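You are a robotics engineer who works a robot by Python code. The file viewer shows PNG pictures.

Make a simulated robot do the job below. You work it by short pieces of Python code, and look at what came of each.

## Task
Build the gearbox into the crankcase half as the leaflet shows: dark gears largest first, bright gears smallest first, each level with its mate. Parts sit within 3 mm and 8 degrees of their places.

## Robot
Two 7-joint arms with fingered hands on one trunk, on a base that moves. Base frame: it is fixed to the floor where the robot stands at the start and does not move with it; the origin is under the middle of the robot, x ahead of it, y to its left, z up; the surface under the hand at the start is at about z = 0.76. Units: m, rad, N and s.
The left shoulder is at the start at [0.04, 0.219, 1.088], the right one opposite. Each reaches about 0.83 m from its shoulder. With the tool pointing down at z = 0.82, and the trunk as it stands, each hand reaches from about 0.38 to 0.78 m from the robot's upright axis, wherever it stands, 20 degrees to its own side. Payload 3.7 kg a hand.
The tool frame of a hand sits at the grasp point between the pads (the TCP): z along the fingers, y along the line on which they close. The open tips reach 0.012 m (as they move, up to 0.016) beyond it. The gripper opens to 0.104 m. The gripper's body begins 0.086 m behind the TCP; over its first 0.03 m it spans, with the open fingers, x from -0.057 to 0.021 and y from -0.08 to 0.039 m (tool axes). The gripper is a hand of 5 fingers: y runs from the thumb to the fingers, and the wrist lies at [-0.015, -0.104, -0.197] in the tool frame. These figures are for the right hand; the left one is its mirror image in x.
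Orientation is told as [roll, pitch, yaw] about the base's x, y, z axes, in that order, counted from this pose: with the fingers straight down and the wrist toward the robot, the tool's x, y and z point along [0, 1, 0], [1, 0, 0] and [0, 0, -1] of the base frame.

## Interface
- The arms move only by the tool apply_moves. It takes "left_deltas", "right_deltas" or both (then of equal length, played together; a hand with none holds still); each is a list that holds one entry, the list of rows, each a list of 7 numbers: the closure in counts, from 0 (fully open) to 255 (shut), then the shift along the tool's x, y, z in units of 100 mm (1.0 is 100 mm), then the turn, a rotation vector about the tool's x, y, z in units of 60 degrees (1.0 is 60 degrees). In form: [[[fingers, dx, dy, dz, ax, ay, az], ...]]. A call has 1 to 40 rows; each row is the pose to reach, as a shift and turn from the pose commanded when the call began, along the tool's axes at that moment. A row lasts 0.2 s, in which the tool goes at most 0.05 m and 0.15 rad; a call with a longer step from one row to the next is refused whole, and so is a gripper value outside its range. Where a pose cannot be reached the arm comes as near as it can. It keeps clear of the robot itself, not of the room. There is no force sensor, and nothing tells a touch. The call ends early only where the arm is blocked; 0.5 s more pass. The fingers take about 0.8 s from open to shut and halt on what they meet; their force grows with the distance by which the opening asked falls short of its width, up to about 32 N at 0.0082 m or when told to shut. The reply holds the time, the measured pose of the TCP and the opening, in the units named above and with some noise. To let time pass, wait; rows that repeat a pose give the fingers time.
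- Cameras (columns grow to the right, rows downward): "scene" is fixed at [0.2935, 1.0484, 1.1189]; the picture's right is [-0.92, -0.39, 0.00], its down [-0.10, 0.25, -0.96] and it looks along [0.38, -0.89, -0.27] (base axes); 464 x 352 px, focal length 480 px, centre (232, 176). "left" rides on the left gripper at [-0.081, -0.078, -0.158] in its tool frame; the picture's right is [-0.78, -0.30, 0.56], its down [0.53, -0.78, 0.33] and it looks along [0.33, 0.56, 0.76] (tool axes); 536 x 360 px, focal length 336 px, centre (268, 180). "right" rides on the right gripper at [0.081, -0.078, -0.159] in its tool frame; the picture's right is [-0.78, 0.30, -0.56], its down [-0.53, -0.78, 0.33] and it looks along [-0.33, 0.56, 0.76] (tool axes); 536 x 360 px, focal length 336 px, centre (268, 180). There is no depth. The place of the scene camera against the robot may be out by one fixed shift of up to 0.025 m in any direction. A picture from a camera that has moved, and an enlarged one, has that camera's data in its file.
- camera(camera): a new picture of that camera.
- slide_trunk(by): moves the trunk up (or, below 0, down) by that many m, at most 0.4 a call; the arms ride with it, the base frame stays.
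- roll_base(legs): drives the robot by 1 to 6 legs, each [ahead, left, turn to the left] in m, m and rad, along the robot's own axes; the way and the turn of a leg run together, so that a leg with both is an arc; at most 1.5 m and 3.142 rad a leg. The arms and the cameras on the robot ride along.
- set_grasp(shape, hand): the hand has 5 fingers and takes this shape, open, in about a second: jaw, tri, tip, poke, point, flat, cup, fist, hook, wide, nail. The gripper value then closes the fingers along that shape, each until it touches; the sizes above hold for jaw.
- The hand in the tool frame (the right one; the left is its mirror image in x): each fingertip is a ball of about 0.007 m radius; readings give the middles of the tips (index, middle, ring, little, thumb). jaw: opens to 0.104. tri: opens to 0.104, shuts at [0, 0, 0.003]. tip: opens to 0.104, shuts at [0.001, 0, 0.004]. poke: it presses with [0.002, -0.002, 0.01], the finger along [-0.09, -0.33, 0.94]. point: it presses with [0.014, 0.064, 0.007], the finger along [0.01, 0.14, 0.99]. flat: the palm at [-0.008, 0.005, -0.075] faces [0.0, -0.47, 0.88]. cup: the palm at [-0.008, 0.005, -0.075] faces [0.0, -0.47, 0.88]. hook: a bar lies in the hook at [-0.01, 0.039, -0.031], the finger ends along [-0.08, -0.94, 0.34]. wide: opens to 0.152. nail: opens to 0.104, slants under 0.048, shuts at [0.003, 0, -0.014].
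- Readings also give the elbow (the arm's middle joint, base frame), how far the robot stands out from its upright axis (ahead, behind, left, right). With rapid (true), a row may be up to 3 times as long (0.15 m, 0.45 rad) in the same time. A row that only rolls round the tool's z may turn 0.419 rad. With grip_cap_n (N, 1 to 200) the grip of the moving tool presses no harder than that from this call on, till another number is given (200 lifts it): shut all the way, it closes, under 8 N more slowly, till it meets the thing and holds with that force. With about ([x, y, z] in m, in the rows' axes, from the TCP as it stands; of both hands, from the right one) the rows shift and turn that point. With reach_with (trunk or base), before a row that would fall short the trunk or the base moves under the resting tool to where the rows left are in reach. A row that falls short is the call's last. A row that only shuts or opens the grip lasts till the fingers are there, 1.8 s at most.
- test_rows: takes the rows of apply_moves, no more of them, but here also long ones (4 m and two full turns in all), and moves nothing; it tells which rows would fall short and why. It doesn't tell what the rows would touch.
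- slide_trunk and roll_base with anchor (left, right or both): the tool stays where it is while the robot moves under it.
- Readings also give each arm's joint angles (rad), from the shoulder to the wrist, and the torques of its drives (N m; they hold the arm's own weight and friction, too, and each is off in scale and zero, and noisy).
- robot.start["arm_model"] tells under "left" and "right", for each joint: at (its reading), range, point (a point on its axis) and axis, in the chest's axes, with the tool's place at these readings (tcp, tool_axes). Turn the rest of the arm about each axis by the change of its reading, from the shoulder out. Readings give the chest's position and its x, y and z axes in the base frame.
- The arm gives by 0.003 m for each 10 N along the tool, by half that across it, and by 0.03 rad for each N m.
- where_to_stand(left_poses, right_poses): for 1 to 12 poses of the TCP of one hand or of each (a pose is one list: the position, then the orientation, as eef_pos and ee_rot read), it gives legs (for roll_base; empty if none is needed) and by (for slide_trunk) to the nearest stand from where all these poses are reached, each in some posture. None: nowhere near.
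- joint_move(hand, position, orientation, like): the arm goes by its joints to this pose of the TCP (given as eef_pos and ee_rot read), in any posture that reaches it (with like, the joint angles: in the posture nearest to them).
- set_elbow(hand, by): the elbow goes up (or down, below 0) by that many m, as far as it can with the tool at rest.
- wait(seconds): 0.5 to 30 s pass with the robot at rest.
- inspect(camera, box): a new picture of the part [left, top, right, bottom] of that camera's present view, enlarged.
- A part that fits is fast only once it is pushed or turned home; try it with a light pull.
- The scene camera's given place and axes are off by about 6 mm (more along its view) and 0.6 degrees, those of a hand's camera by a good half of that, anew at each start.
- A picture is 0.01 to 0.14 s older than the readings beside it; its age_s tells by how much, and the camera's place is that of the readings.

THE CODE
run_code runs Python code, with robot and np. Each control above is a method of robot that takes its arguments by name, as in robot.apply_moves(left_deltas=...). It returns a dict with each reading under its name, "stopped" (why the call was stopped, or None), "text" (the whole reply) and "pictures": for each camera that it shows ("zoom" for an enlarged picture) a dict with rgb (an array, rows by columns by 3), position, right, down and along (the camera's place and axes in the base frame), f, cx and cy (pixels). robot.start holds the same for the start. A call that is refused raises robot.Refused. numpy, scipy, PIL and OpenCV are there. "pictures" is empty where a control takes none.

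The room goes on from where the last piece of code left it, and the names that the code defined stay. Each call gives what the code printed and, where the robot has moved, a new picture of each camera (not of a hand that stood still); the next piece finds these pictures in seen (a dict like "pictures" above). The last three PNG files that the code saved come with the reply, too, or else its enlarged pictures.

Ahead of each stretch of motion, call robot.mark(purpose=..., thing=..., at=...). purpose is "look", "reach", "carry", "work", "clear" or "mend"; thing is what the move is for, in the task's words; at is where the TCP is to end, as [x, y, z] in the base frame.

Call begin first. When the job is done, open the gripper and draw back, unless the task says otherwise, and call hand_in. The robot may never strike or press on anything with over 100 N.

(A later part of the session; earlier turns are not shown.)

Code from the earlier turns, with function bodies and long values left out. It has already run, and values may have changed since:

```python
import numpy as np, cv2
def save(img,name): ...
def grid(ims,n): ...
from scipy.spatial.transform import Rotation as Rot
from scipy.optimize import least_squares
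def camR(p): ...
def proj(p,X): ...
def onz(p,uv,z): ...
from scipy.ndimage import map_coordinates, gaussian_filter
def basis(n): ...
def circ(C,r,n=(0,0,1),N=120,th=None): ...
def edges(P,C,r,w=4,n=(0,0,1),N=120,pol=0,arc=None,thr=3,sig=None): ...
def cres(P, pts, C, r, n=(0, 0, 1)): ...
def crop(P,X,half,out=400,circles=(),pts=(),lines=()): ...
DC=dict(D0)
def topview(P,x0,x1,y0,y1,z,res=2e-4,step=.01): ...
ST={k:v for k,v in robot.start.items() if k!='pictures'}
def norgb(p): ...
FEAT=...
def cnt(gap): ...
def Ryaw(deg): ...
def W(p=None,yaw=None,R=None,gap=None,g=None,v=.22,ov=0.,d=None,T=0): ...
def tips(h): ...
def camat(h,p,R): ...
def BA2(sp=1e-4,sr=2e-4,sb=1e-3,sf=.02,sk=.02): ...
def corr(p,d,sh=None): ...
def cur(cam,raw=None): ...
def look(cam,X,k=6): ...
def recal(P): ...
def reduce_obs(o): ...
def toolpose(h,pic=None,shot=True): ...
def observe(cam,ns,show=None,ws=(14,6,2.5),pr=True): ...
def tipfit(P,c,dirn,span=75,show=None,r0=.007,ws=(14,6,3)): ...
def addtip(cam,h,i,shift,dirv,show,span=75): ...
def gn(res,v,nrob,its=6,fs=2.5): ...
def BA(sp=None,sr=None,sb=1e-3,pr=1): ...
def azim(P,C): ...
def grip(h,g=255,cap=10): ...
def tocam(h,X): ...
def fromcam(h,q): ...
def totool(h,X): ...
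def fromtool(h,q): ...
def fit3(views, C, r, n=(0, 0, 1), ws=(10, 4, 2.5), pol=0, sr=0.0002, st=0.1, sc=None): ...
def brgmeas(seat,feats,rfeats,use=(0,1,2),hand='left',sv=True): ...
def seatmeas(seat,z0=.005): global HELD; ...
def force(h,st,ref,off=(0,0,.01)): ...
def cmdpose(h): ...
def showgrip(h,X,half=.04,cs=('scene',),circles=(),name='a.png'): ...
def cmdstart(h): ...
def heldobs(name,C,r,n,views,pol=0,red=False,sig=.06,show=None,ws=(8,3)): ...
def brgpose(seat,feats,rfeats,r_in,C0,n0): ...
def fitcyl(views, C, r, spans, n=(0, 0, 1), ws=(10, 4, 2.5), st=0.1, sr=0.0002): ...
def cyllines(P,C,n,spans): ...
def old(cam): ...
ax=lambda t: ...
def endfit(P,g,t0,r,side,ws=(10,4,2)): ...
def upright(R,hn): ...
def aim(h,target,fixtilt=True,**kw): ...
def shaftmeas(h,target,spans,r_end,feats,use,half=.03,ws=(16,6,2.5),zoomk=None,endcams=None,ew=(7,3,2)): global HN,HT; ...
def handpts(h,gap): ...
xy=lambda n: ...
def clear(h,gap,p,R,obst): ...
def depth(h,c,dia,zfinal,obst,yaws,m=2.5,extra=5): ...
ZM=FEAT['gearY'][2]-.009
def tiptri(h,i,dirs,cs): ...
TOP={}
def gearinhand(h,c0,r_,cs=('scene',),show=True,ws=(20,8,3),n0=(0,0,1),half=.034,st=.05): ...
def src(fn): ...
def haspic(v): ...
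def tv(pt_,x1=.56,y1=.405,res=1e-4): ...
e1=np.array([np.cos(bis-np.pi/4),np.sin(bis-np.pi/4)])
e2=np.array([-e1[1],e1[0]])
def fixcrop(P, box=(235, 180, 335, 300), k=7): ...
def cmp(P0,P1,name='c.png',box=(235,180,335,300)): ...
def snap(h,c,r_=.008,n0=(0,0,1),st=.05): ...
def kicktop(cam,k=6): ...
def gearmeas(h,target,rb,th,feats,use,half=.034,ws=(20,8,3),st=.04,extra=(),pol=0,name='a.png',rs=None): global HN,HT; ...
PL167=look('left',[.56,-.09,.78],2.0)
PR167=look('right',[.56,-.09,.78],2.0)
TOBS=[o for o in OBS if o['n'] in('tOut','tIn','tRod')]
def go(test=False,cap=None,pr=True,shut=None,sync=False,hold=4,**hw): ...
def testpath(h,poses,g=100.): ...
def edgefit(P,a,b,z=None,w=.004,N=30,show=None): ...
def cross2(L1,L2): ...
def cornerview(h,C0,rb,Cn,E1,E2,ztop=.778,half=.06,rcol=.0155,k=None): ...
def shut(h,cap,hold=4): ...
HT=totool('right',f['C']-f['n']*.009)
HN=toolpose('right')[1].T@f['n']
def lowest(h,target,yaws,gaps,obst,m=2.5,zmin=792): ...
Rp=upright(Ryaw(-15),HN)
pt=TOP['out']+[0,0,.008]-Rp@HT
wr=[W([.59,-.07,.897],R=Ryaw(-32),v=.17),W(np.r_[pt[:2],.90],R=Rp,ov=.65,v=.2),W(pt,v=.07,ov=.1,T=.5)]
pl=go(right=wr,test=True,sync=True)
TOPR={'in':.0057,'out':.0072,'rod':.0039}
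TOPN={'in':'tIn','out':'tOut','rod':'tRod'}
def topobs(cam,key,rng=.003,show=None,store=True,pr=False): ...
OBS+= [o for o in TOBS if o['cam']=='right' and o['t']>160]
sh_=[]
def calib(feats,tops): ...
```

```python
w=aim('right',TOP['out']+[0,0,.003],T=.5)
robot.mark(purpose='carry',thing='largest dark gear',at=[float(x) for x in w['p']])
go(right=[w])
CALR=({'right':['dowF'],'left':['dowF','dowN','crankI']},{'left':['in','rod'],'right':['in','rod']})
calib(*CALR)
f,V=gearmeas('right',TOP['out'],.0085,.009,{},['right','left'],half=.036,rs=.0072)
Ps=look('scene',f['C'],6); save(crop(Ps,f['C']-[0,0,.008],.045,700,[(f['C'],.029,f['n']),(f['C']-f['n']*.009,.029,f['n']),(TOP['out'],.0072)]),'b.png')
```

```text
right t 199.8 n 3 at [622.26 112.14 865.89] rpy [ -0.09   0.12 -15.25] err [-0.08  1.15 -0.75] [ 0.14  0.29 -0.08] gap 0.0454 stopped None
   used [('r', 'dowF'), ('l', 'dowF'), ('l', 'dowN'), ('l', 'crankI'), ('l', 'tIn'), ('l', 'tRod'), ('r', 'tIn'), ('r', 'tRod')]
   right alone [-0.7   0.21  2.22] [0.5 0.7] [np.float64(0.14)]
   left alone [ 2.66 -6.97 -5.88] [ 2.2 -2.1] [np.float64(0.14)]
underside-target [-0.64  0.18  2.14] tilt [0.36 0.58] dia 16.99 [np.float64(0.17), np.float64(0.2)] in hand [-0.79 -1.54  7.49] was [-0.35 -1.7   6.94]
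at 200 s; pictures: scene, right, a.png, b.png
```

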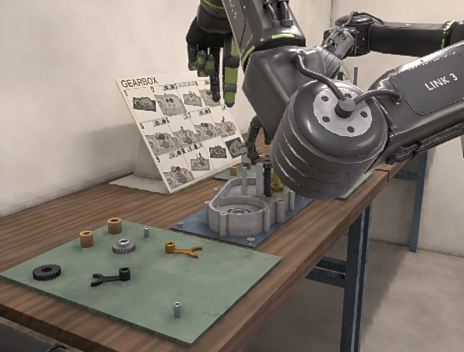

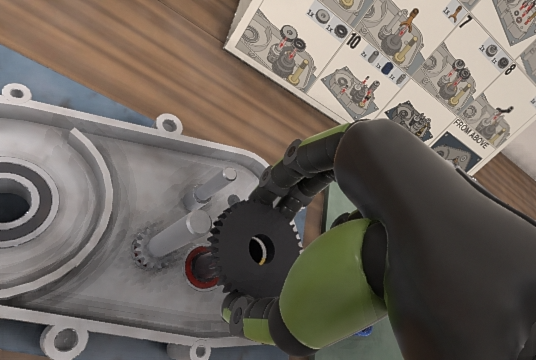

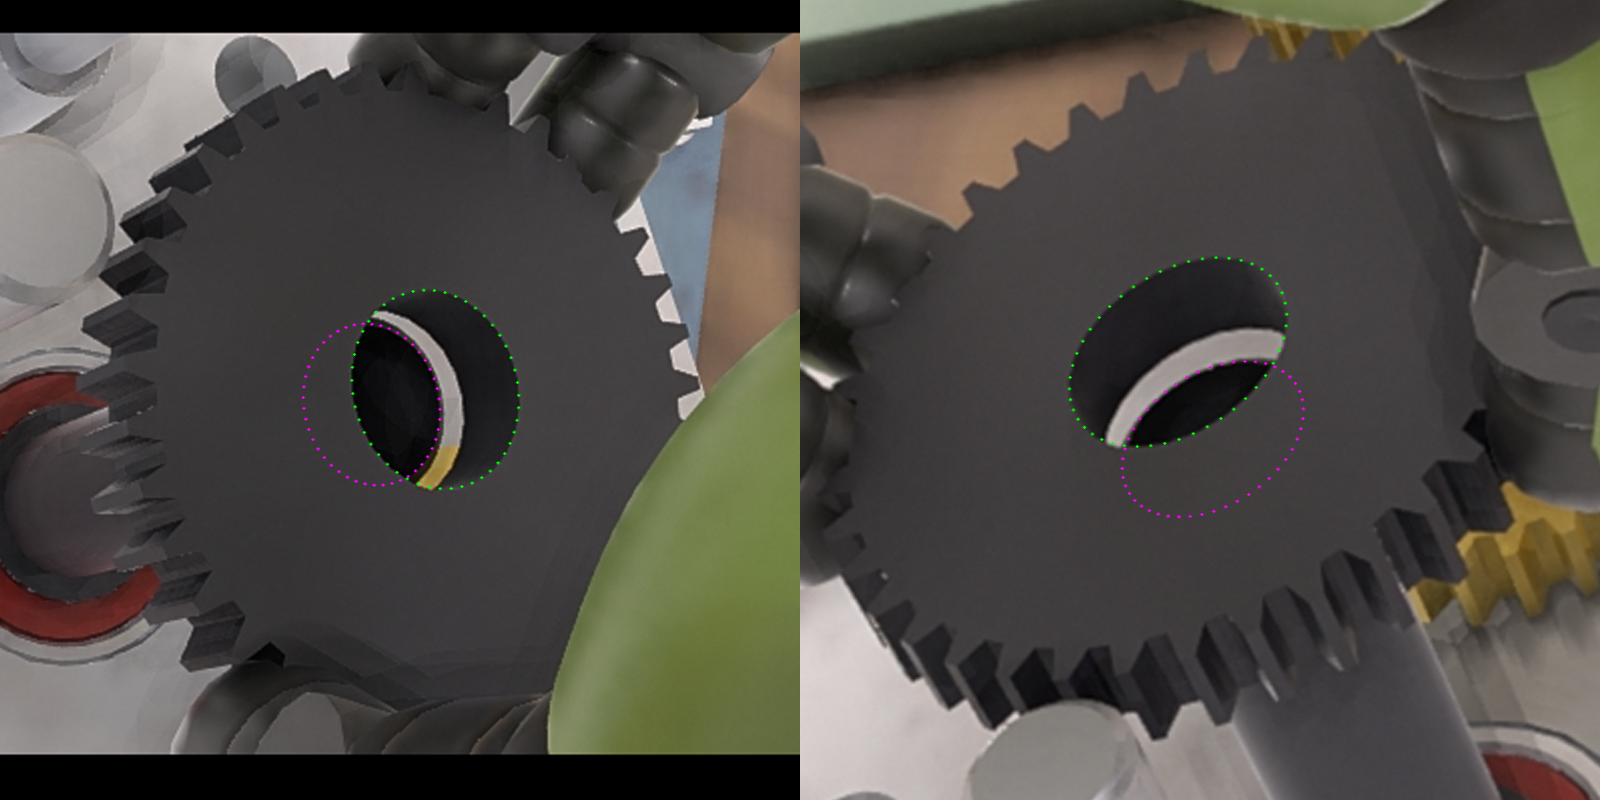

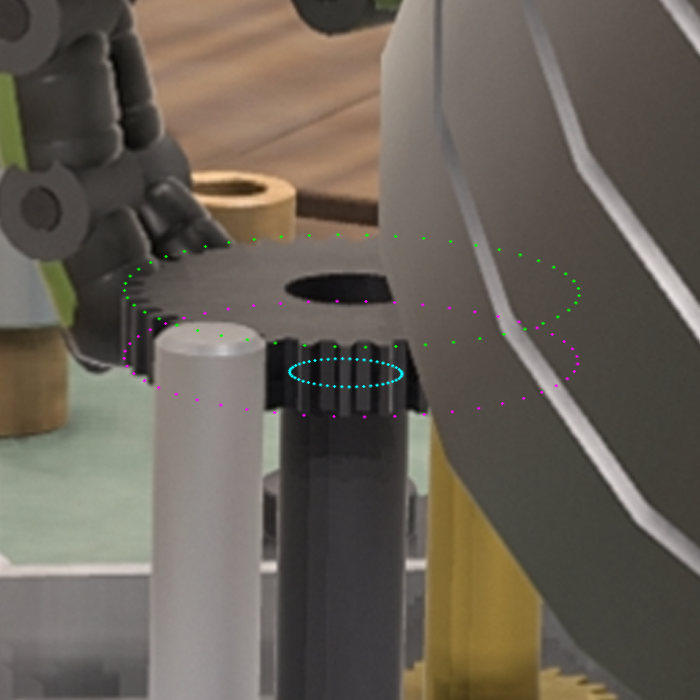

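```python
ref=dict(ST)
go(right=[W(d=[.0006,-.0002,-.007],T=.7)])
calib(*CALR)
f,V=gearmeas('right',TOP['out'],.0085,.009,{},['right','left'],half=.036,rs=.0072,ws=(12,5,2.5)); print(force('right',ST,ref))
```

```text
right t 200.8 n 4 at [623.18 111.39 859.41] rpy [ -0.21   0.08 -15.26] err [ 0.88 -0.02  0.09] [-0.12 -0.01 -0.01] gap 0.0454 stopped None
   used [('r', 'dowF'), ('l', 'dowF'), ('l', 'dowN'), ('l', 'crankI'), ('l', 'tIn'), ('l', 'tRod'), ('r', 'tIn'), ('r', 'tRod')]
   right alone [ 0.28  0.54 -3.76] [0.5 0.7] [np.float64(0.12)]
   left alone [ 0.51  0.2  -4.21] [0.4 0.5] [np.float64(0.11)]
underside-target [ 0.31  0.56 -3.77] tilt [0.41 0.53] dia 17.00 [np.float64(0.14), np.float64(0.11)] in hand [-0.53 -1.9   6.92] was [-0.79 -1.54  7.49]
(array([ 0.3,  0.2, -0.7]), array([ 0.1 ,  0.28, -0.13,  0.25, -0.04,  0.02,  0.  ]))
at 201 s; pictures: scene, right, a.png
```

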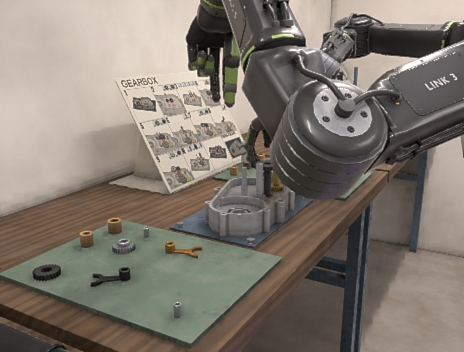

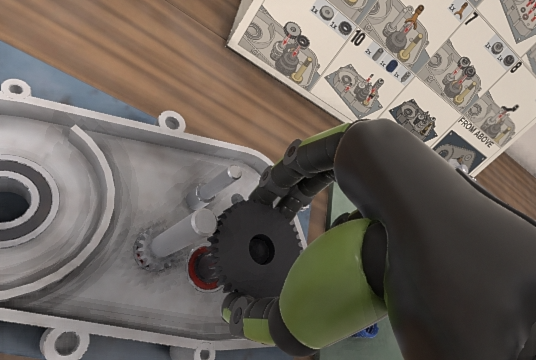

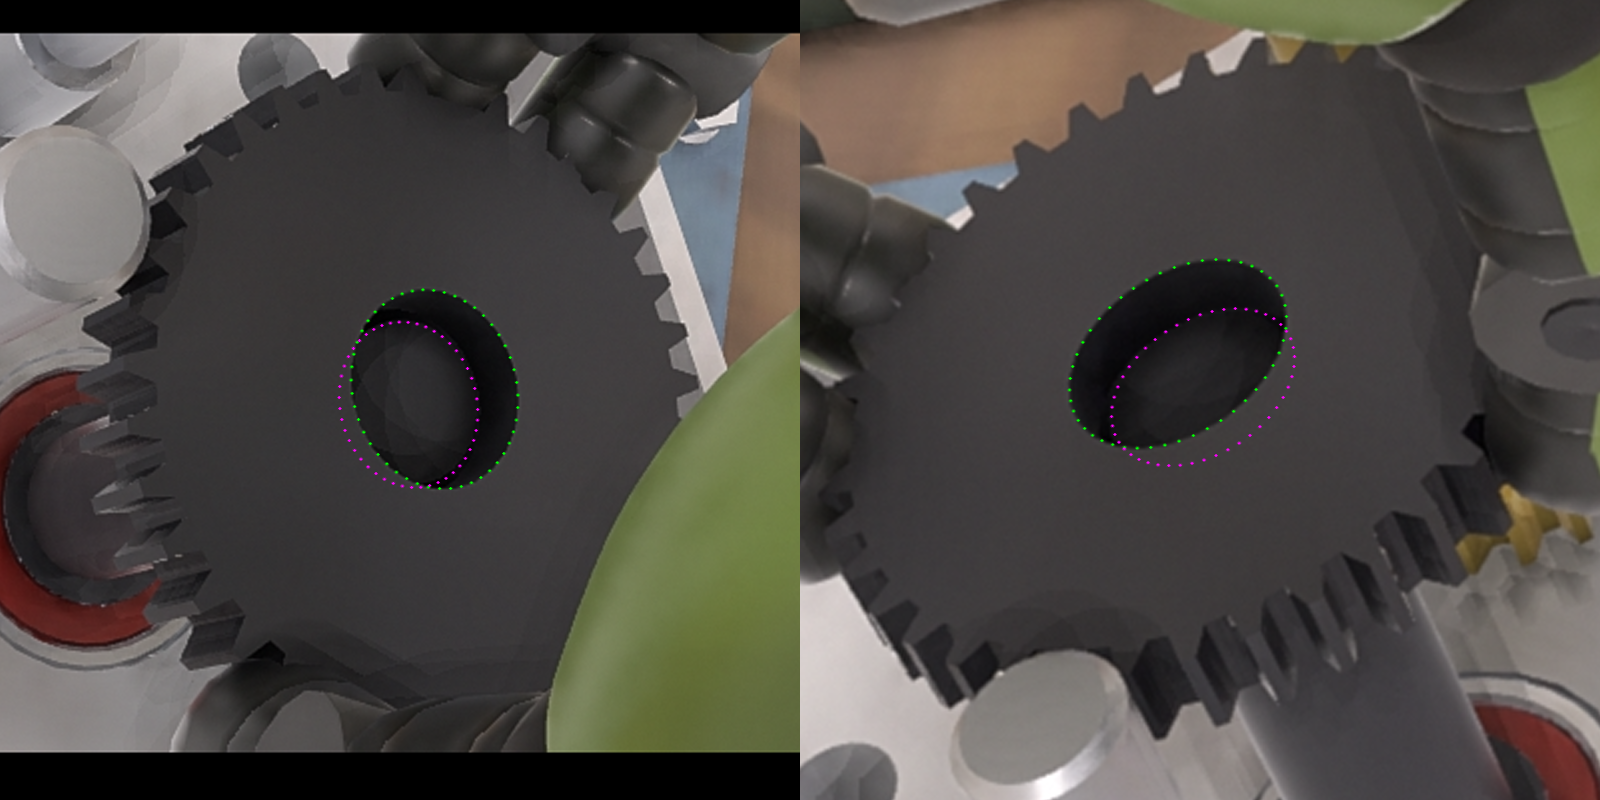

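```python
p,R=toolpose('right')
robot.mark(purpose='carry',thing='largest dark gear',at=[float(x) for x in p-[0,0,.012]])
go(right=[W(d=[-.0002,-.0003,-.012],T=.6)])
robot.mark(purpose='clear',thing='largest dark gear',at=[float(p[0]),float(p[1]),.895])
go(right=[W(gap=.057,T=.6),W(d=[0,0,.048],v=.14)])
calib({'right':['dowF'],'left':['dowF','dowN','crankI']},{'left':['in','rod','out'],'right':['in','rod','out']})
def seatcheck(key,zb,rout,th=.009,cs=('left','right','scene'),half=.042,extra=()):
    c0=np.r_[TOP[key][:2],zb+th]; V=[look(c,c0,6 if c=='scene' else min(6,.5*np.linalg.norm(cur(c)['position']-c0)/half)) for c in cs]
    save(grid([crop(P_,c0,half,600,[(c0,rout),(c0-[0,0,th],rout)]+list(extra)) for P_ in V],len(V)),'a.png'); return V
V=seatcheck('out',.7925,.029)
```

```text
right t 201.7 n 3 at [622.32 112.72 847.76] rpy [ -0.07   0.13 -15.21] err [-0.4   1.36 -0.08] [0.14 0.02 0.03] gap 0.0453 stopped None
right t 204.0 n 6 at [624.57 111.04 897.17] rpy [ -0.02  -0.01 -15.24] err [ 2.25 -1.68  1.41] [ 0.01 -0.14 -0.02] gap 0.0568 stopped None
   used [('r', 'dowF'), ('l', 'dowF'), ('l', 'dowN'), ('l', 'crankI'), ('l', 'tIn'), ('l', 'tRod'), ('l', 'tOut'), ('r', 'tIn'), ('r', 'tRod'), ('r', 'tOut')]
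at 204 s; pictures: scene, right, a.png
```

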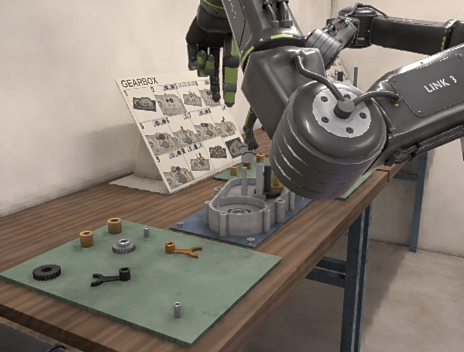

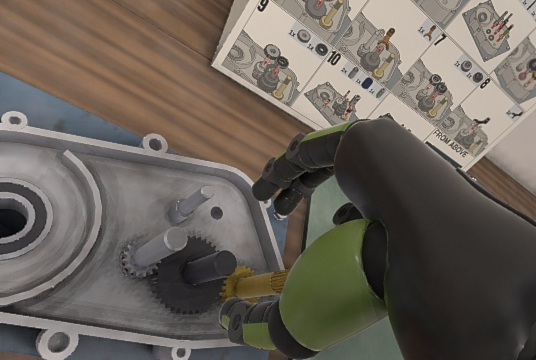

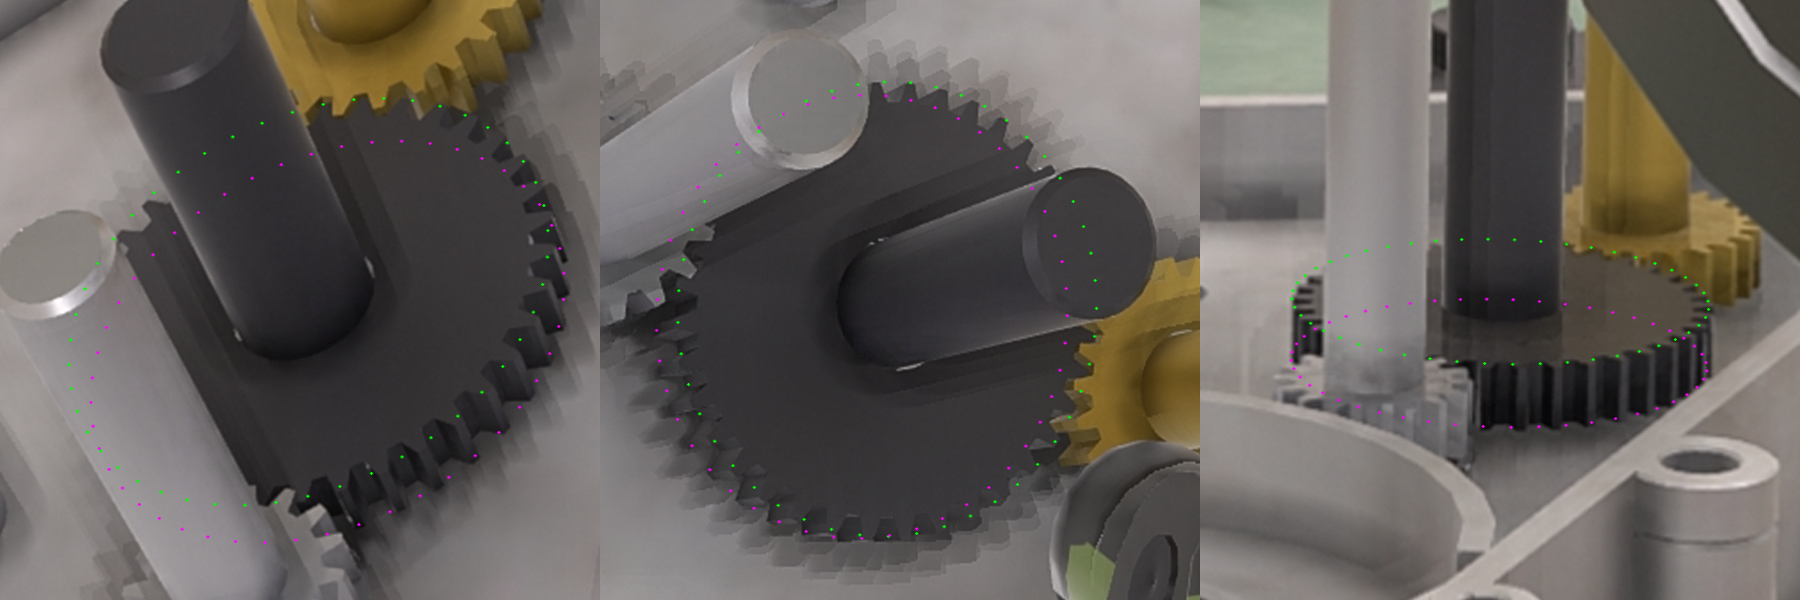

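```python
Pa=recal(PR167); Pb=recal(PL167)
save(grid([topview(Pa,.46,.58,-.14,.01,ZM,res=1.7e-4),topview(Pb,.46,.58,-.14,.01,ZM,res=1.7e-4)],2),'a.png'); print(Pa['position'],Pb['position'])
```

```text
[ 0.4895 -0.1317  1.1869] [0.4985 0.0574 1.072 ]
at 204 s; pictures: a.png
```

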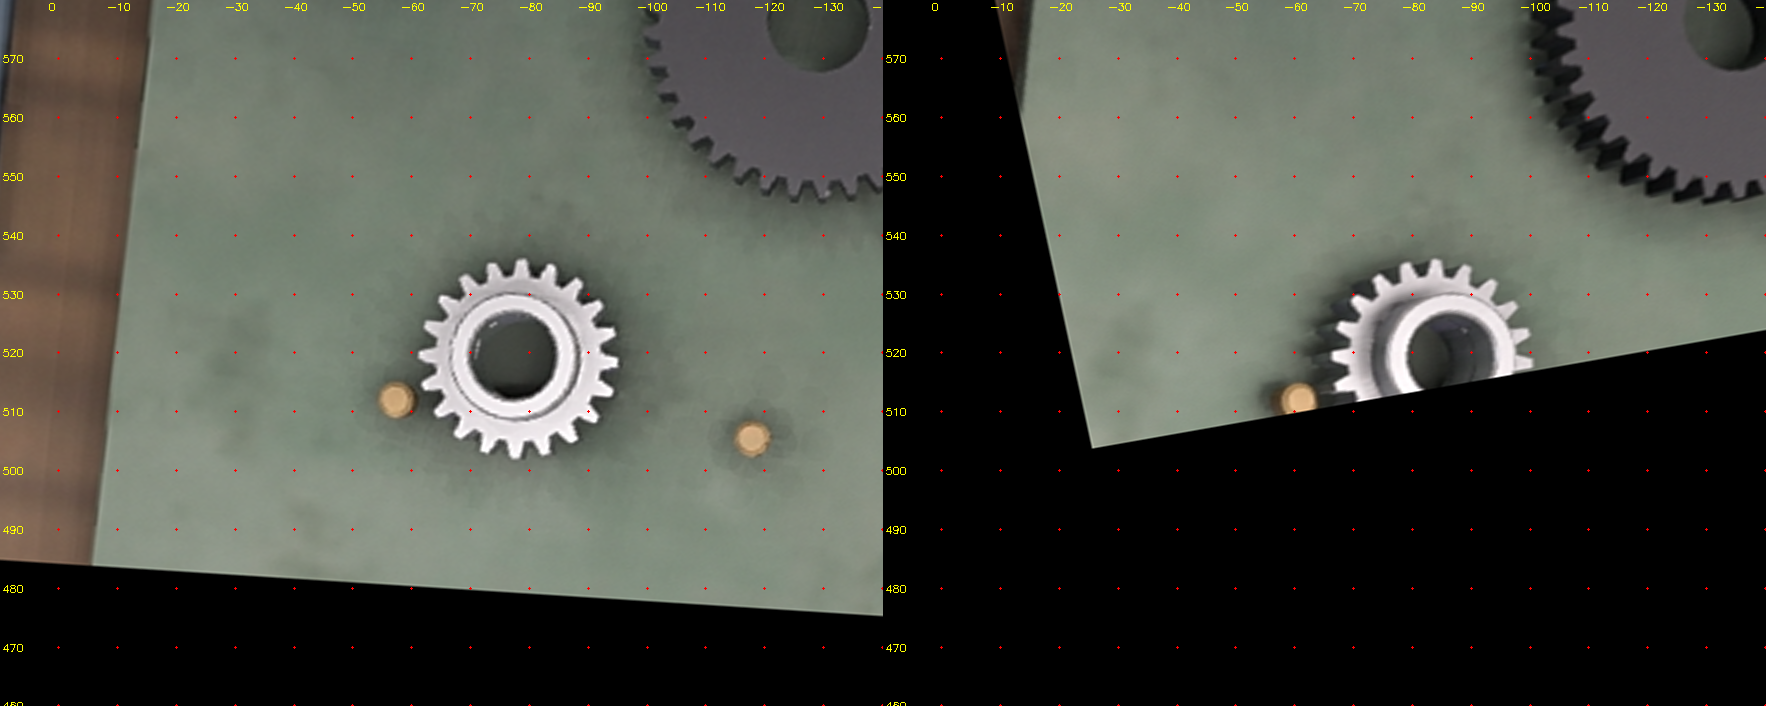

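```python
OBST=[(625.0,150.5,6.8,870.6),(620.65,111.1,8.2,856.7),(615.6,65.9,7.7,872.8),(666.7,129.8,4.8,852.8),(666.7,129.8,7.4,811),(625.0,150.5,13.3,801.5),(615.6,65.9,15.5,801.5),(620.65,111.1,26.5,801.5)]
HT=np.array([0,-.001,.0065]); HN=np.array([0,0,-1.])
lowest('right',TOP['in'],range(-70,101,10),(22,30),OBST,zmin=801); lowest('left',TOP['in'],range(-90,61,10),(22,30),OBST,zmin=801)
testpath('right',[([.6,0,.89],Ryaw(10)),([.518,-.079,.82],Ryaw(50)),([.518,-.079,.781],Ryaw(50)),([.54,-.03,.781],Ryaw(50)),([.481,-.0125,.781],Ryaw(50)),([.481,-.0125,.775],Ryaw(50)),([.483,-.0125,.79],Ryaw(50)),([.55,0,.85],Ryaw(50)),([.625,.15,.89],Ryaw(45))])
```

```text
code55:3: RuntimeWarning: invalid value encountered in divide
  n=R@hn; a=np.cross(n,[0,0,1]); return Rot.from_rotvec(a/np.linalg.norm(a)*np.arcsin(np.linalg.norm(a))).as_matrix()@R
right -70:890 -60:890 -50:890 -40:890 -30:890 -20:890 -10:890 0:890 10:890 20:890 30:890 40:890 50:890 60:890 70:890 80:890 90:890 100:890
left -90:890 -80:890 -70:890 -60:890 -50:890 -40:890 -30:890 -20:890 -10:890 0:890 10:890 20:890 30:890 40:890 50:890 60:890
every row is in reach
right
at 204 s; pictures: scene
```

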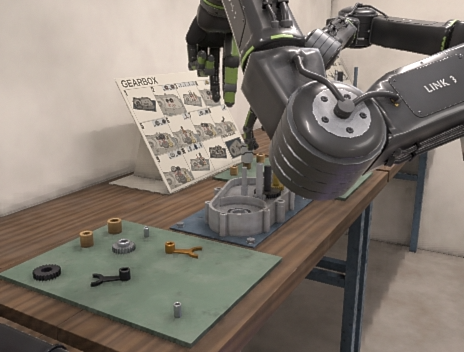

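```python
def upright(R,hn):
    n=R@hn; a=np.cross(n,[0,0,1]); s=np.linalg.norm(a)
    return R if s<1e-9 else Rot.from_rotvec(a/s*np.arcsin(s)).as_matrix()@R
lowest('right',TOP['in'],range(-70,101,10),(22,30),OBST,zmin=801); lowest('left',TOP['in'],range(-90,61,10),(22,30),OBST,zmin=801)
print(FEAT['B2']*1000)
Pz=recal(PR167); save(crop(Pz,FEAT['B2'][:3],.02,700,[(FEAT['B2'][:3],.007),(FEAT['B2'][:3],.0075),(FEAT['B2'][:3],.0105)]),'a.png')
```

```text
right -70:861 -60:858 -50:835 -40:840 -30:833 -20:842 -10:844 0:840 10:827 20:823 30:820 40:817 50:818 60:843 70:854 80:859 90:858 100:852
left -90:859 -80:861 -70:861 -60:858 -50:842 -40:844 -30:841 -20:836 -10:840 0:832 10:809 20:809 30:809 40:809 50:810 60:843
[518.2226 -79.3878 784.5451   7.4318]
at 204 s; pictures: a.png
```

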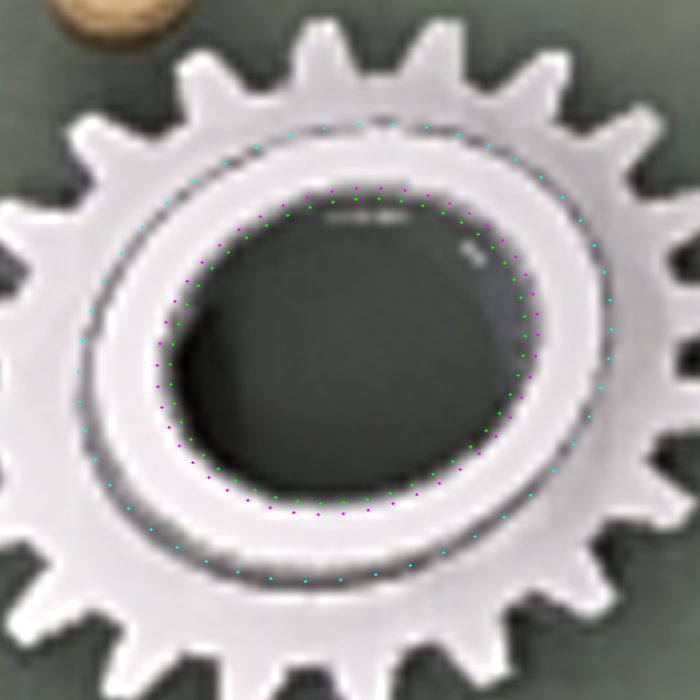

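```python
B2=FEAT['B2'][:3].copy(); Rg=Ryaw(50); p,R=toolpose('right')
pt=np.r_[B2[:2],.7835]
wr=[W([.60,.02,.905],v=.22,R=Ryaw(5)),W(np.r_[pt[:2]+[.002,0],.825],R=Rg,gap=.039,ov=.55,v=.2),W(pt,v=.1,ov=.3)]
pl=go(right=wr,test=True,sync=True); print(np.round([q[0]*1000 for q in pl['right'][1]]).tolist())
print([round(clear('right',(1-q[2]/255)*104,q[0]*1000,q[1],OBST),0) for q in pl['right'][1]])
```

```text
14 rows every row is in reach
[[619.0, 100.0, 896.0], [612.0, 72.0, 899.0], [603.0, 38.0, 900.0], [591.0, 11.0, 896.0], [581.0, -3.0, 886.0], [570.0, -17.0, 875.0], [558.0, -33.0, 863.0], [546.0, -48.0, 851.0], [535.0, -61.0, 840.0], [526.0, -72.0, 831.0], [521.0, -78.0, 825.0], [520.0, -79.0, 810.0], [519.0, -79.0, 792.0], [518.0, -79.0, 784.0]]
[np.float64(31.0), np.float64(26.0), np.float64(24.0), np.float64(32.0), np.float64(38.0), np.float64(48.0), np.float64(58.0), np.float64(65.0), np.float64(76.0), np.float64(85.0), np.float64(91.0), np.float64(88.0), np.float64(82.0), np.float64(81.0)]
at 204 s; pictures: scene
```

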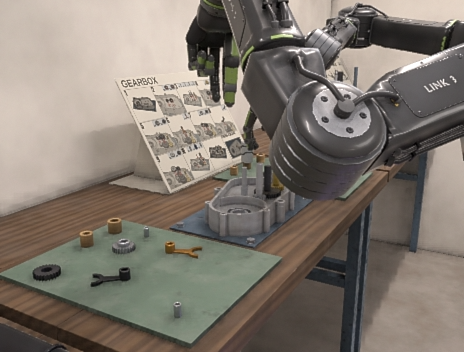

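```python
robot.mark(purpose='reach',thing='smallest bright gear',at=[float(x) for x in pt])
go(right=wr,sync=True)
observe('right',['B2'],ws=(30,12,4,2.5)); observe('right',['dowN','drumH'],ws=(30,12,4,2.5)); BA(pr=0)
print(toolpose('right')[0]*1000,totool('right',FEAT['B2'][:3])*1000,cmdpose('right')*1000)
V=showgrip('right',B2,.045,cs=(),circles=[(FEAT['B2'][:3],.0075),([.5117,-.0583,.7755],.003)])
```

```text
right t 207.4 n 14 at [520.18 -83.08 785.11] rpy [-0.    0.16 50.36] err [ 1.96 -3.7   1.61] [-0.12  0.1   0.36] gap 0.0399 stopped None
right B2 ok [0.47 0.16] dr -0.35 med 0.12 [117]
right dowN out of view
right drumH ok [0.06 0.19] dr -0.04 med 0.08 [93]
[519.9264 -83.3065 785.1478] [3.7878 1.9488 0.5506] [-1.3251  3.3454 -0.9015]
at 207 s; pictures: scene, right, a.png
```

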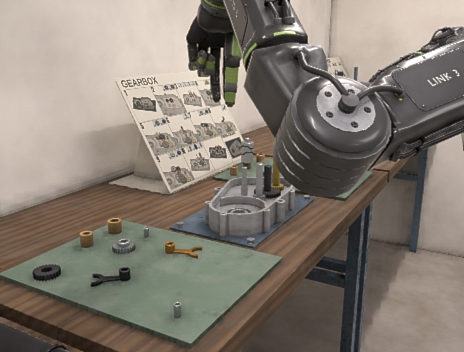

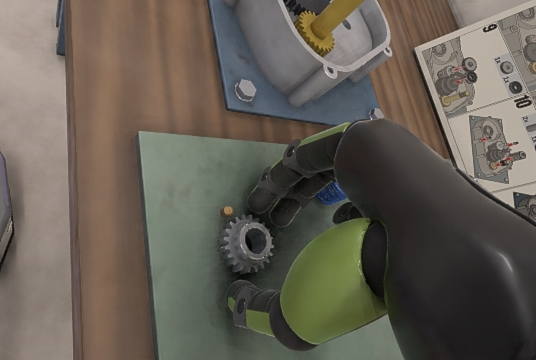

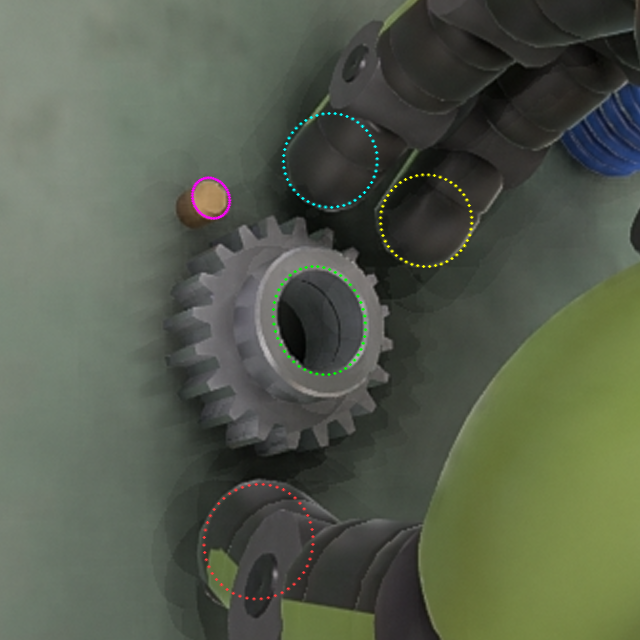

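```python
BIAS={'right':np.array([.0009,-.003,.0005]),'left':np.array([-.0006,-.0003,.0005])}
def cmdstart(h):
    p,R=toolpose(h); return p+cmdpose(h)+BIAS[h],R
Pz=look('right',[.49,-.02,ZM],2.5)
L1=edgefit(Pz,[.53,-.0105],[.482,-.0054],w=.003); L2=edgefit(Pz,[.4738,-.012],[.469,-.058],w=.004)
CN=cross2(L1,L2); print(CN*1000)
save(topview(Pz,.46,.54,-.07,.01,ZM,res=1.2e-4),'a.png')
```

```text
edge off 0.18 slope -0.11 deg med 0.04 n 30
  edge off -2.48 slope -0.26 deg med 0.02 n 30
[472.1345  -4.4122]
at 207 s; pictures: a.png
```

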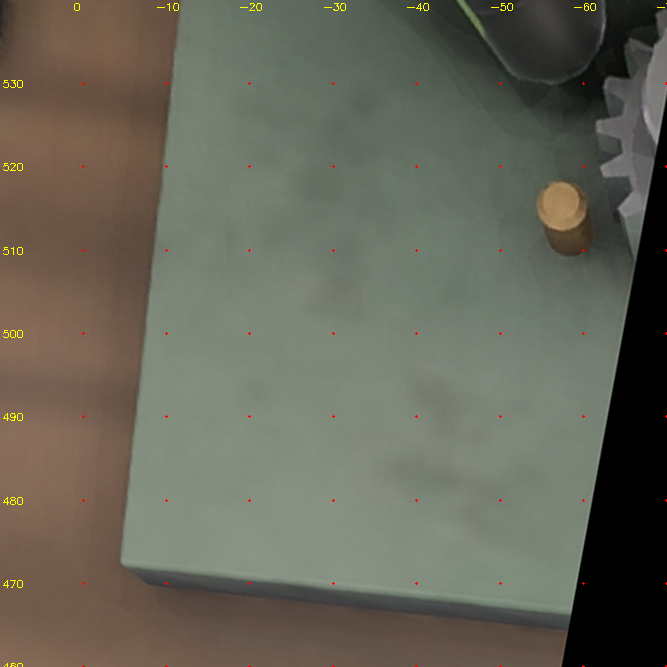

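```python
B2=FEAT['B2'][:3].copy()
pt=np.r_[B2[:2]-(Rg@np.array([0,-.001,0]))[:2],.7798]
go(right=[W(pt,R=Rg,gap=.035,T=.5)],sync=True,shut='right',cap=3,hold=3)
c0=np.r_[B2[:2],.785]; S=[]; f=snap('right',c0,.0075,st=.02); HG=totool('right',f['C']); HG[2]=0
gt=CN+.0095*(e1-e2); o_=(Rg@HG)[:2]; z=.7802
wr=[W(np.r_[np.array([.549,-.068])-o_,z],R=Rg,v=.08),W(np.r_[np.array([.546,-.024])-o_,z],v=.09,ov=.5),W(np.r_[gt-o_,z],v=.09,ov=.45)]
pl=go(right=wr,test=True,sync=True); T0=np.array(ST['right_fingertips'])[[0,1,4]]; peg=np.array([.5122,-.0582])
for q in pl['right'][1]:
    g_=q[0][:2]+o_; print(np.round(g_*1000),'peg to gear %.0f'%(np.linalg.norm(g_-peg)*1000),'to tips',np.round(np.linalg.norm((T0@q[1].T+q[0])[:,:2]-peg,axis=1)*1000),'inside',np.round([(g_-CN)@e1*1000,-(g_-CN)@e2*1000]))
```

```text
right t 209.6 n 3 at [517.44 -76.96 780.66] rpy [-0.01  0.14 49.75] err [-1.46  1.67  0.86] [-0.11  0.08 -0.25] gap 0.0243 stopped None
C [504.087  -78.9206 805.0853] dia 15.00 tilt [-0.1021  0.3368] [np.float64(1.18)] in hand [  8.9151 -10.1849 -24.4013]
   t 209.6 [[9.1, 18.3, 4.5], [-9.2, 19.7, 4.5], [-0.2, -19.5, 2.6]] 0.0243
10 rows every row is in reach
[512. -78.] peg to gear 20 to tips [18. 34. 33.] inside [47. 69.]
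[526. -74.] peg to gear 21 to tips [32. 47. 33.] inside [61. 64.]
[540. -67.] peg to gear 29 to tips [48. 61. 36.] inside [74. 55.]
[547. -50.] peg to gear 36 to tips [61. 71. 37.] inside [80. 38.]
[545. -33.] peg to gear 41 to tips [69. 75. 36.] inside [75. 21.]
[533. -22.] peg to gear 42 to tips [70. 72. 32.] inside [63. 11.]
[517. -20.] peg to gear 39 to tips [64. 62. 26.] inside [46. 11.]
[500. -18.] peg to gear 43 to tips [63. 56. 30.] inside [29. 10.]
[486. -16.] peg to gear 50 to tips [65. 54. 39.] inside [15. 10.]
[481. -15.] peg to gear 54 to tips [67. 55. 43.] inside [10. 10.]
at 210 s; pictures: scene, right, 1252_zoom.png, 1253_zoom.png
```

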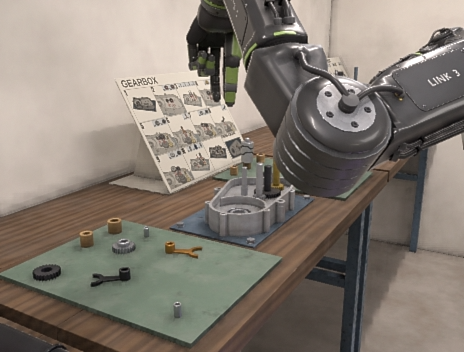

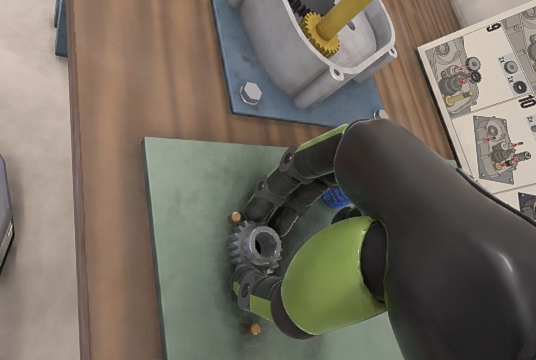

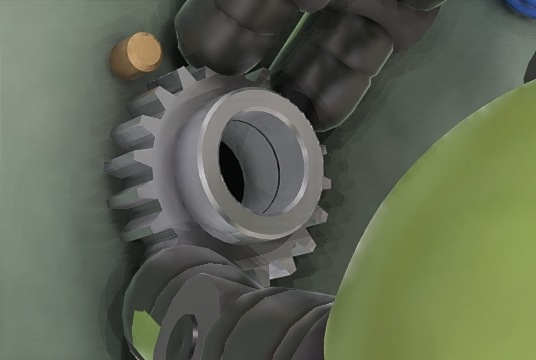

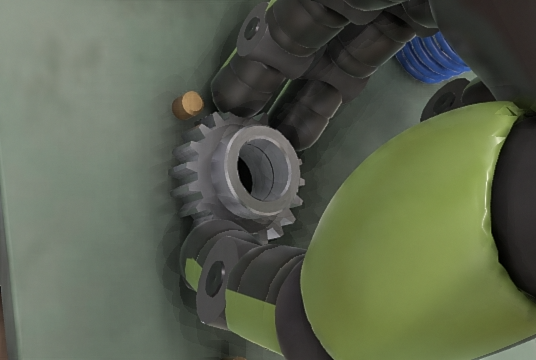

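```python
def ringpts(P,C,n,rings,N=60):
    e1_,e2_,_=basis(n); v=P['position']-C; a=np.arctan2(v@e2_,v@e1_); A=[];T=[];TH=[]
    for r_,dz,side in rings:
        th=np.linspace(0,2*np.pi,N,endpoint=False) if side is None else a+(0 if side=='near' else np.pi)+np.linspace(-1.1,1.1,N//2)
        c=C+np.array(n)*dz; u=proj(P,circ(c,r_,n,th=th)); A.append(u); T.append(proj(P,circ(c,r_,n,th=th+1e-3))-u); TH.append(th)
    A=np.vstack(A);T=np.vstack(T); Nn=np.c_[T[:,1],-T[:,0]]; return A,Nn/np.linalg.norm(Nn,axis=1,keepdims=True),TH
def coarse(P,C,n,rings,rng=.004):
    I=gaussian_filter(P['rgb'].astype(float).mean(2),1.); gy,gx=np.gradient(I); A,Nn,_=ringpts(P,C,n,rings); w=rng*P['f']/np.linalg.norm(C-P['position'])
    S_=np.stack(np.meshgrid(*[np.arange(-w,w,1.)]*2),-1).reshape(-1,2); Q=A[None]+S_[:,None]-.5; co=[Q[...,1],Q[...,0]]
    v=np.sqrt(np.abs(map_coordinates(gx,co,order=1)*Nn[:,0]+map_coordinates(gy,co,order=1)*Nn[:,1])).mean(1); return proj(P,C)+S_[v.argmax()]
def ringfit(V,c0,n0,rings,fixz=False,st=.03,rng=.004,ws=(2.5,1.6,1.3),sc=.003):
    n0=np.array(n0,float); n0/=np.linalg.norm(n0); uv=[coarse(P,c0,n0,rings,rng) for P in V]
    if fixz: C=onz(V[0],uv[0],c0[2])
    else: C=least_squares(lambda x:np.r_[np.concatenate([proj(P,x)-u for P,u in zip(V,uv)]),(x-c0)/.005],c0,x_scale=1e-4).x
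    v=np.r_[C,n0[:2]/n0[2]]; v0=v.copy(); nn=lambda u:np.array([u[3],u[4],1.])/np.linalg.norm([u[3],u[4],1.])
    for w in ws:
        E=[]
        for P in V:
            _,_,TH=ringpts(P,v[:3],nn(v),rings)
            for (r_,dz,side),th in zip(rings,TH):
                e=edges(P,v[:3]+nn(v)*dz,r_,w,nn(v),N=100 if side is None else 40,arc=None if side is None else np.degrees(th[[0,-1]]),thr=2)
                if len(e): E.append((P,e,r_,dz))
        def F(u):
            e=np.concatenate([cres(P,e,u[:3]+nn(u)*dz,r_,nn(u)) for P,e,r_,dz in E]); fs=.35
            return np.r_[np.sign(e)*fs*np.sqrt(np.log1p((e/fs)**2)),(u[3:5]-v0[3:5])/st*.5,(u[2]-c0[2])/(1e-6 if fixz else sc*2)]
        v=least_squares(F,v,x_scale=[1e-4]*3+[1e-2]*2).x
    md=[(len(e),round(float(np.median(np.abs(cres(P,e,v[:3]+nn(v)*dz,r_,nn(v))))),2)) for P,e,r_,dz in E]
    return dict(C=v[:3],n=nn(v),tilt=np.degrees(v[3:5]),med=md)
def showrings(V,f,rings,half,extra=(),out=None,name='a.png',dz=-.004):
    save(grid([crop(P,f['C']+[0,0,dz],half,out or (600 if len(V)>2 else 800),[(f['C']+f['n']*d_,r_,f['n']) for r_,d_,s in rings]+list(extra)) for P in V],len(V)),name)
RB=[(.0075,0,None),(.0100,0,None),(.007,-.007,'far')]
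V=[look('right',c0,5)]; f=ringfit(V,c0,(0,0,1),RB,fixz=True,st=.003); print(f, totool('right',f['C'])*1000); showrings(V,f,RB,.02)
```

```text
{'C': array([ 0.5185, -0.0767,  0.785 ]), 'n': array([0.0007, 0.0016, 1.    ]), 'tilt': array([0.04  , 0.0925]), 'med': [(94, 0.51), (87, 0.27), (40, 0.12)]} [-0.6328  0.8116 -4.3398]
at 210 s; pictures: a.png
```

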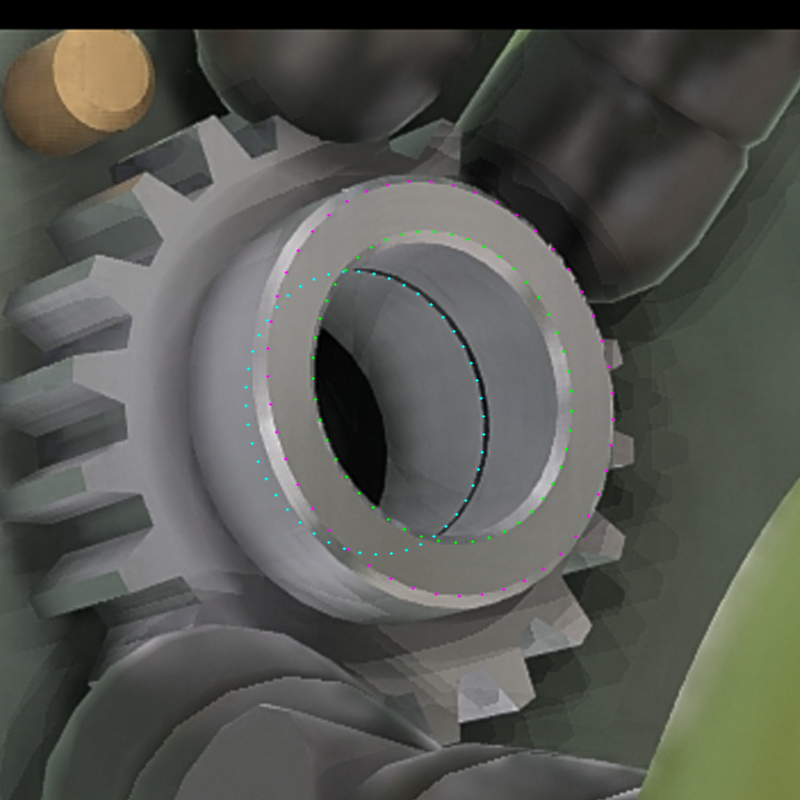

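```python
HG=totool('right',f['C']); HG[2]=0
gt=CN+.0092*(e1-e2); o_=(Rg@HG)[:2]; z=.7802
wr=[W(np.r_[np.array([.552,-.068])-o_,z],R=Rg,v=.08),W(np.r_[np.array([.549,-.024])-o_,z],v=.09,ov=.5),W(np.r_[gt-o_,z],v=.09,ov=.45)]
pl=go(right=wr,test=True,sync=True); ok=True
for q in pl['right'][1]:
    g_=q[0][:2]+o_; dt=np.linalg.norm((T0@q[1].T+q[0])[:,:2]-peg,axis=1); ok&=dt.min()>.0135
    print(np.round(g_*1000),'peg to gear %.0f'%(np.linalg.norm(g_-peg)*1000),'to tips',np.round(dt*1000),'inside',np.round([(g_-CN)@e1*1000,-(g_-CN)@e2*1000]))
def cornerview(h,C0,rings,Cn,E1,E2,ztop,half=.05,rcol=.0155,k=None):
    c0=np.array(C0,float); c0[2]=ztop
    g=ringfit([look(h,c0,4)],c0,(0,0,1),rings,fixz=True,st=.01,rng=.006); Pg=look(h,c0,k or 1.8)
    x0,x1,y0,y1=c0[0]-half,c0[0]+half,c0[1]-half,c0[1]+half; res=half*2/900
    im=topview(Pg,x0,x1,y0,y1,ZM,res=res); tv=lambda q:(int((y1-q[1])/res),int((x1-q[0])/res))
    for e in (E1,E2): cv2.line(im,tv(Cn),tv(Cn+e*.1),(255,255,0),1)
    cv2.circle(im,tv(g['C']),int(rcol/res),(0,255,255),1)
    for t in tips(h)[[0,1,4]]: cv2.circle(im,tv(t),int(.0065/res),(255,0,255),1)
    save(np.hstack([im,crop(Pg,g['C'],.04,im.shape[0],[(g['C']+[0,0,d_],r_) for r_,d_,s in rings])]),'a.png'); d_=g['C'][:2]-Cn
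    print('gear',np.round(g['C']*1000,2),g['med'],'tilt',np.round(g['tilt'],1),'inside',np.round([d_@E1*1000,d_@E2*1000],1),'in hand',np.round(totool(h,g['C'])*1000,2),'tips inside',np.round([[(t[:2]-Cn)@E1*1000,(t[:2]-Cn)@E2*1000] for t in tips(h)[[0,1,4]]],1).tolist())
    return g['C'],Pg
if ok:
    robot.mark(purpose='carry',thing='smallest bright gear',at=[float(x) for x in wr[-1]['p']])
    go(right=wr,sync=True); gc,Pg=cornerview('right',fromtool('right',HG),RB,CN,e1,-e2,.785,rcol=.0137)
```

```text
10 rows every row is in reach
[527. -76.] peg to gear 23 to tips [19. 35. 33.] inside [62. 65.]
[541. -70.] peg to gear 31 to tips [33. 48. 31.] inside [75. 58.]
[550. -56.] peg to gear 38 to tips [47. 58. 28.] inside [83. 44.]
[550. -40.] peg to gear 42 to tips [56. 63. 25.] inside [81. 27.]
[543. -26.] peg to gear 44 to tips [62. 64. 24.] inside [72. 14.]
[529. -21.] peg to gear 41 to tips [60. 58. 22.] inside [59. 11.]
[513. -19.] peg to gear 39 to tips [59. 52. 27.] inside [42. 10.]
[497. -17.] peg to gear 44 to tips [62. 50. 38.] inside [26. 10.]
[485. -15.] peg to gear 51 to tips [67. 53. 49.] inside [14.  9.]
[480. -15.] peg to gear 54 to tips [69. 54. 53.] inside [9. 9.]
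right t 211.9 n 10 at [478.32 -15.18 779.38] rpy [-0.05  0.01 49.83] err [-0.99 -0.44 -0.82] [-0.04 -0.03 -0.17] gap 0.0239 stopped None
gear [478.27 -14.71 785.  ] [(88, 0.33), (93, 0.34), (38, 0.14)] tilt [0.5 0.1] inside [7.2 9.6] in hand [ 0.34  0.33 -5.62] tips inside [[10.0, -10.2], [25.0, -0.9], [-4.4, 25.1]]
at 212 s; pictures: scene, right, a.png
```

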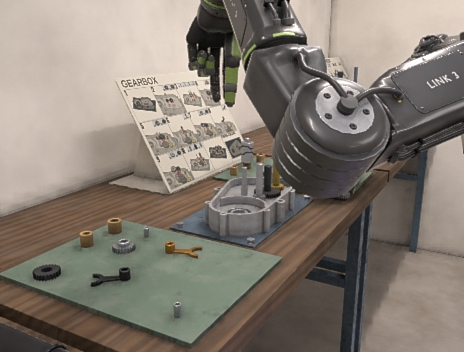

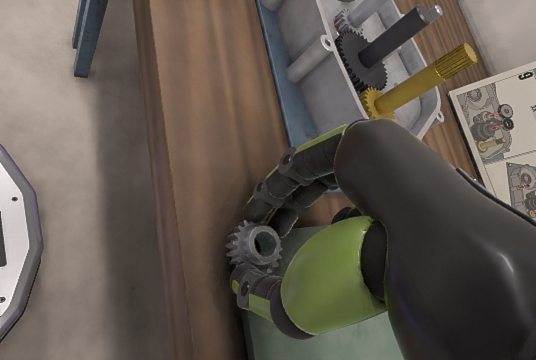

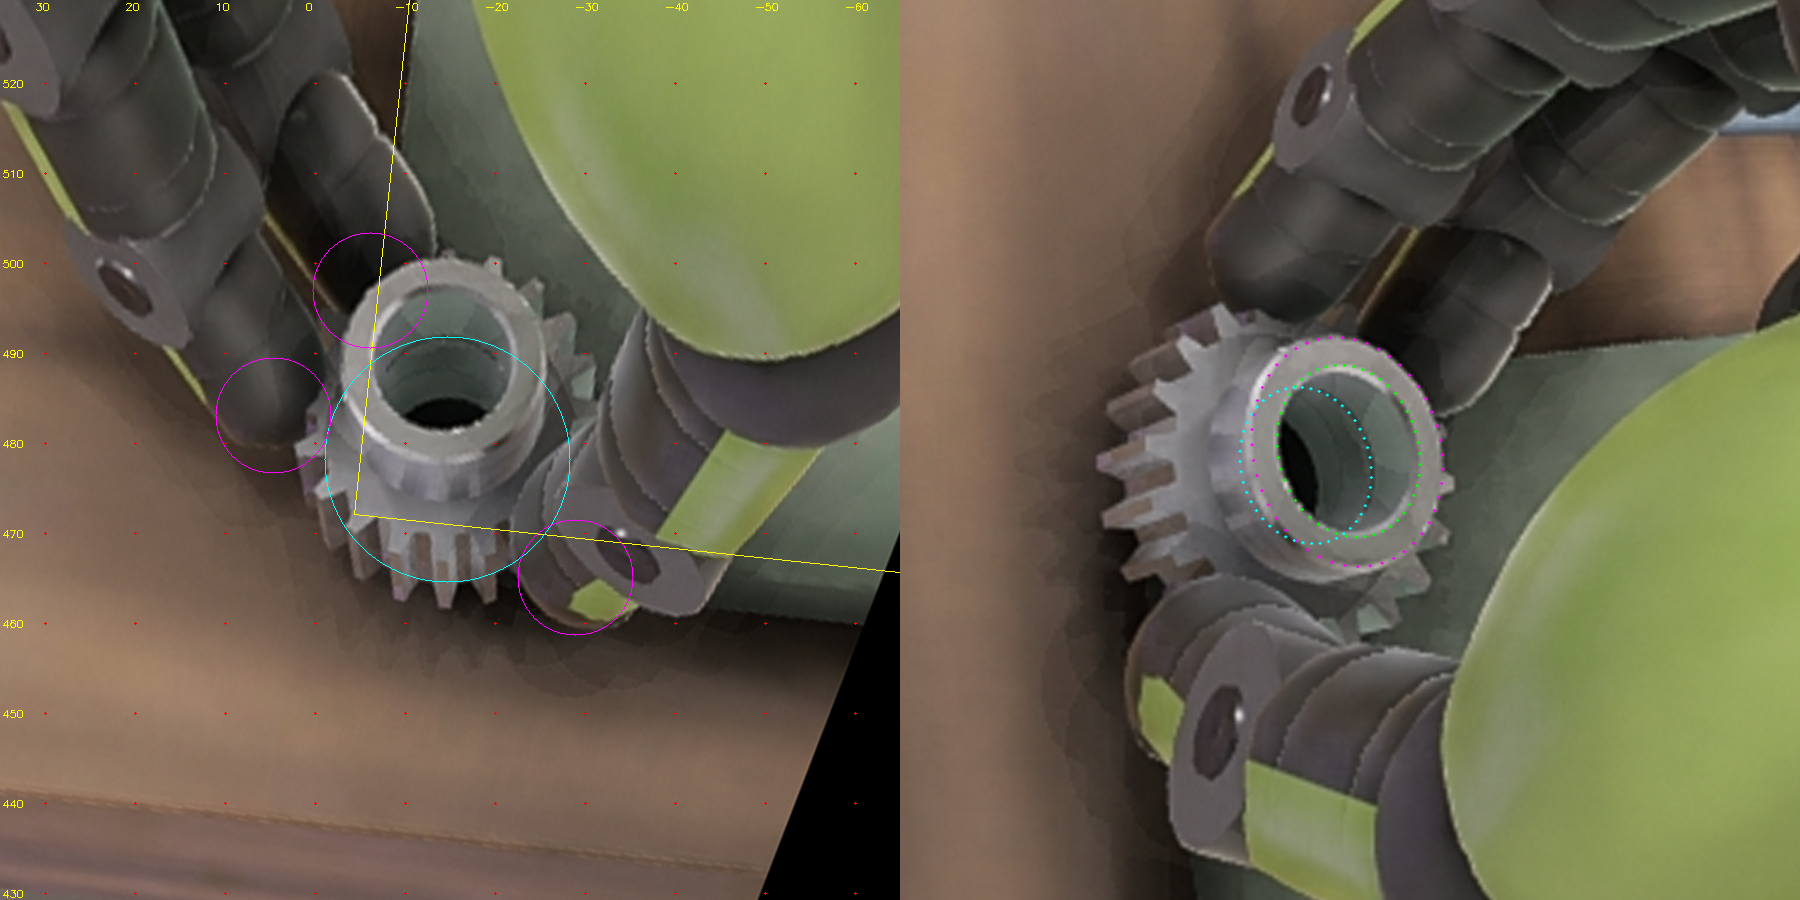

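```python
calib({'right':[]},{'right':['out','in']})
Pz=look('right',[.475,-.03,ZM],2.5)
L1=edgefit(Pz,CN+e1*.062,CN+e1*.045,w=.003,N=15); 
L2=edgefit(Pz,CN-e2*.048,CN-e2*.058,w=.003,N=15)
gc,Pg=cornerview('right',gc,RB,CN,e1,-e2,.785,rcol=.0137)
```

```text
used [('r', 'tOut')]
  edge off 0.32 slope -0.32 deg med 0.03 n 15
  edge off -0.82 slope -1.89 deg med 0.06 n 15
gear [479.95 -14.39 785.  ] [(92, 0.51), (97, 0.36), (40, 0.35)] tilt [-0.2  0.5] inside [8.8 9.1] in hand [-0.55  1.16 -3.95] tips inside [[10.5, -10.5], [25.4, -1.2], [-4.0, 24.8]]
at 212 s; pictures: a.png
```

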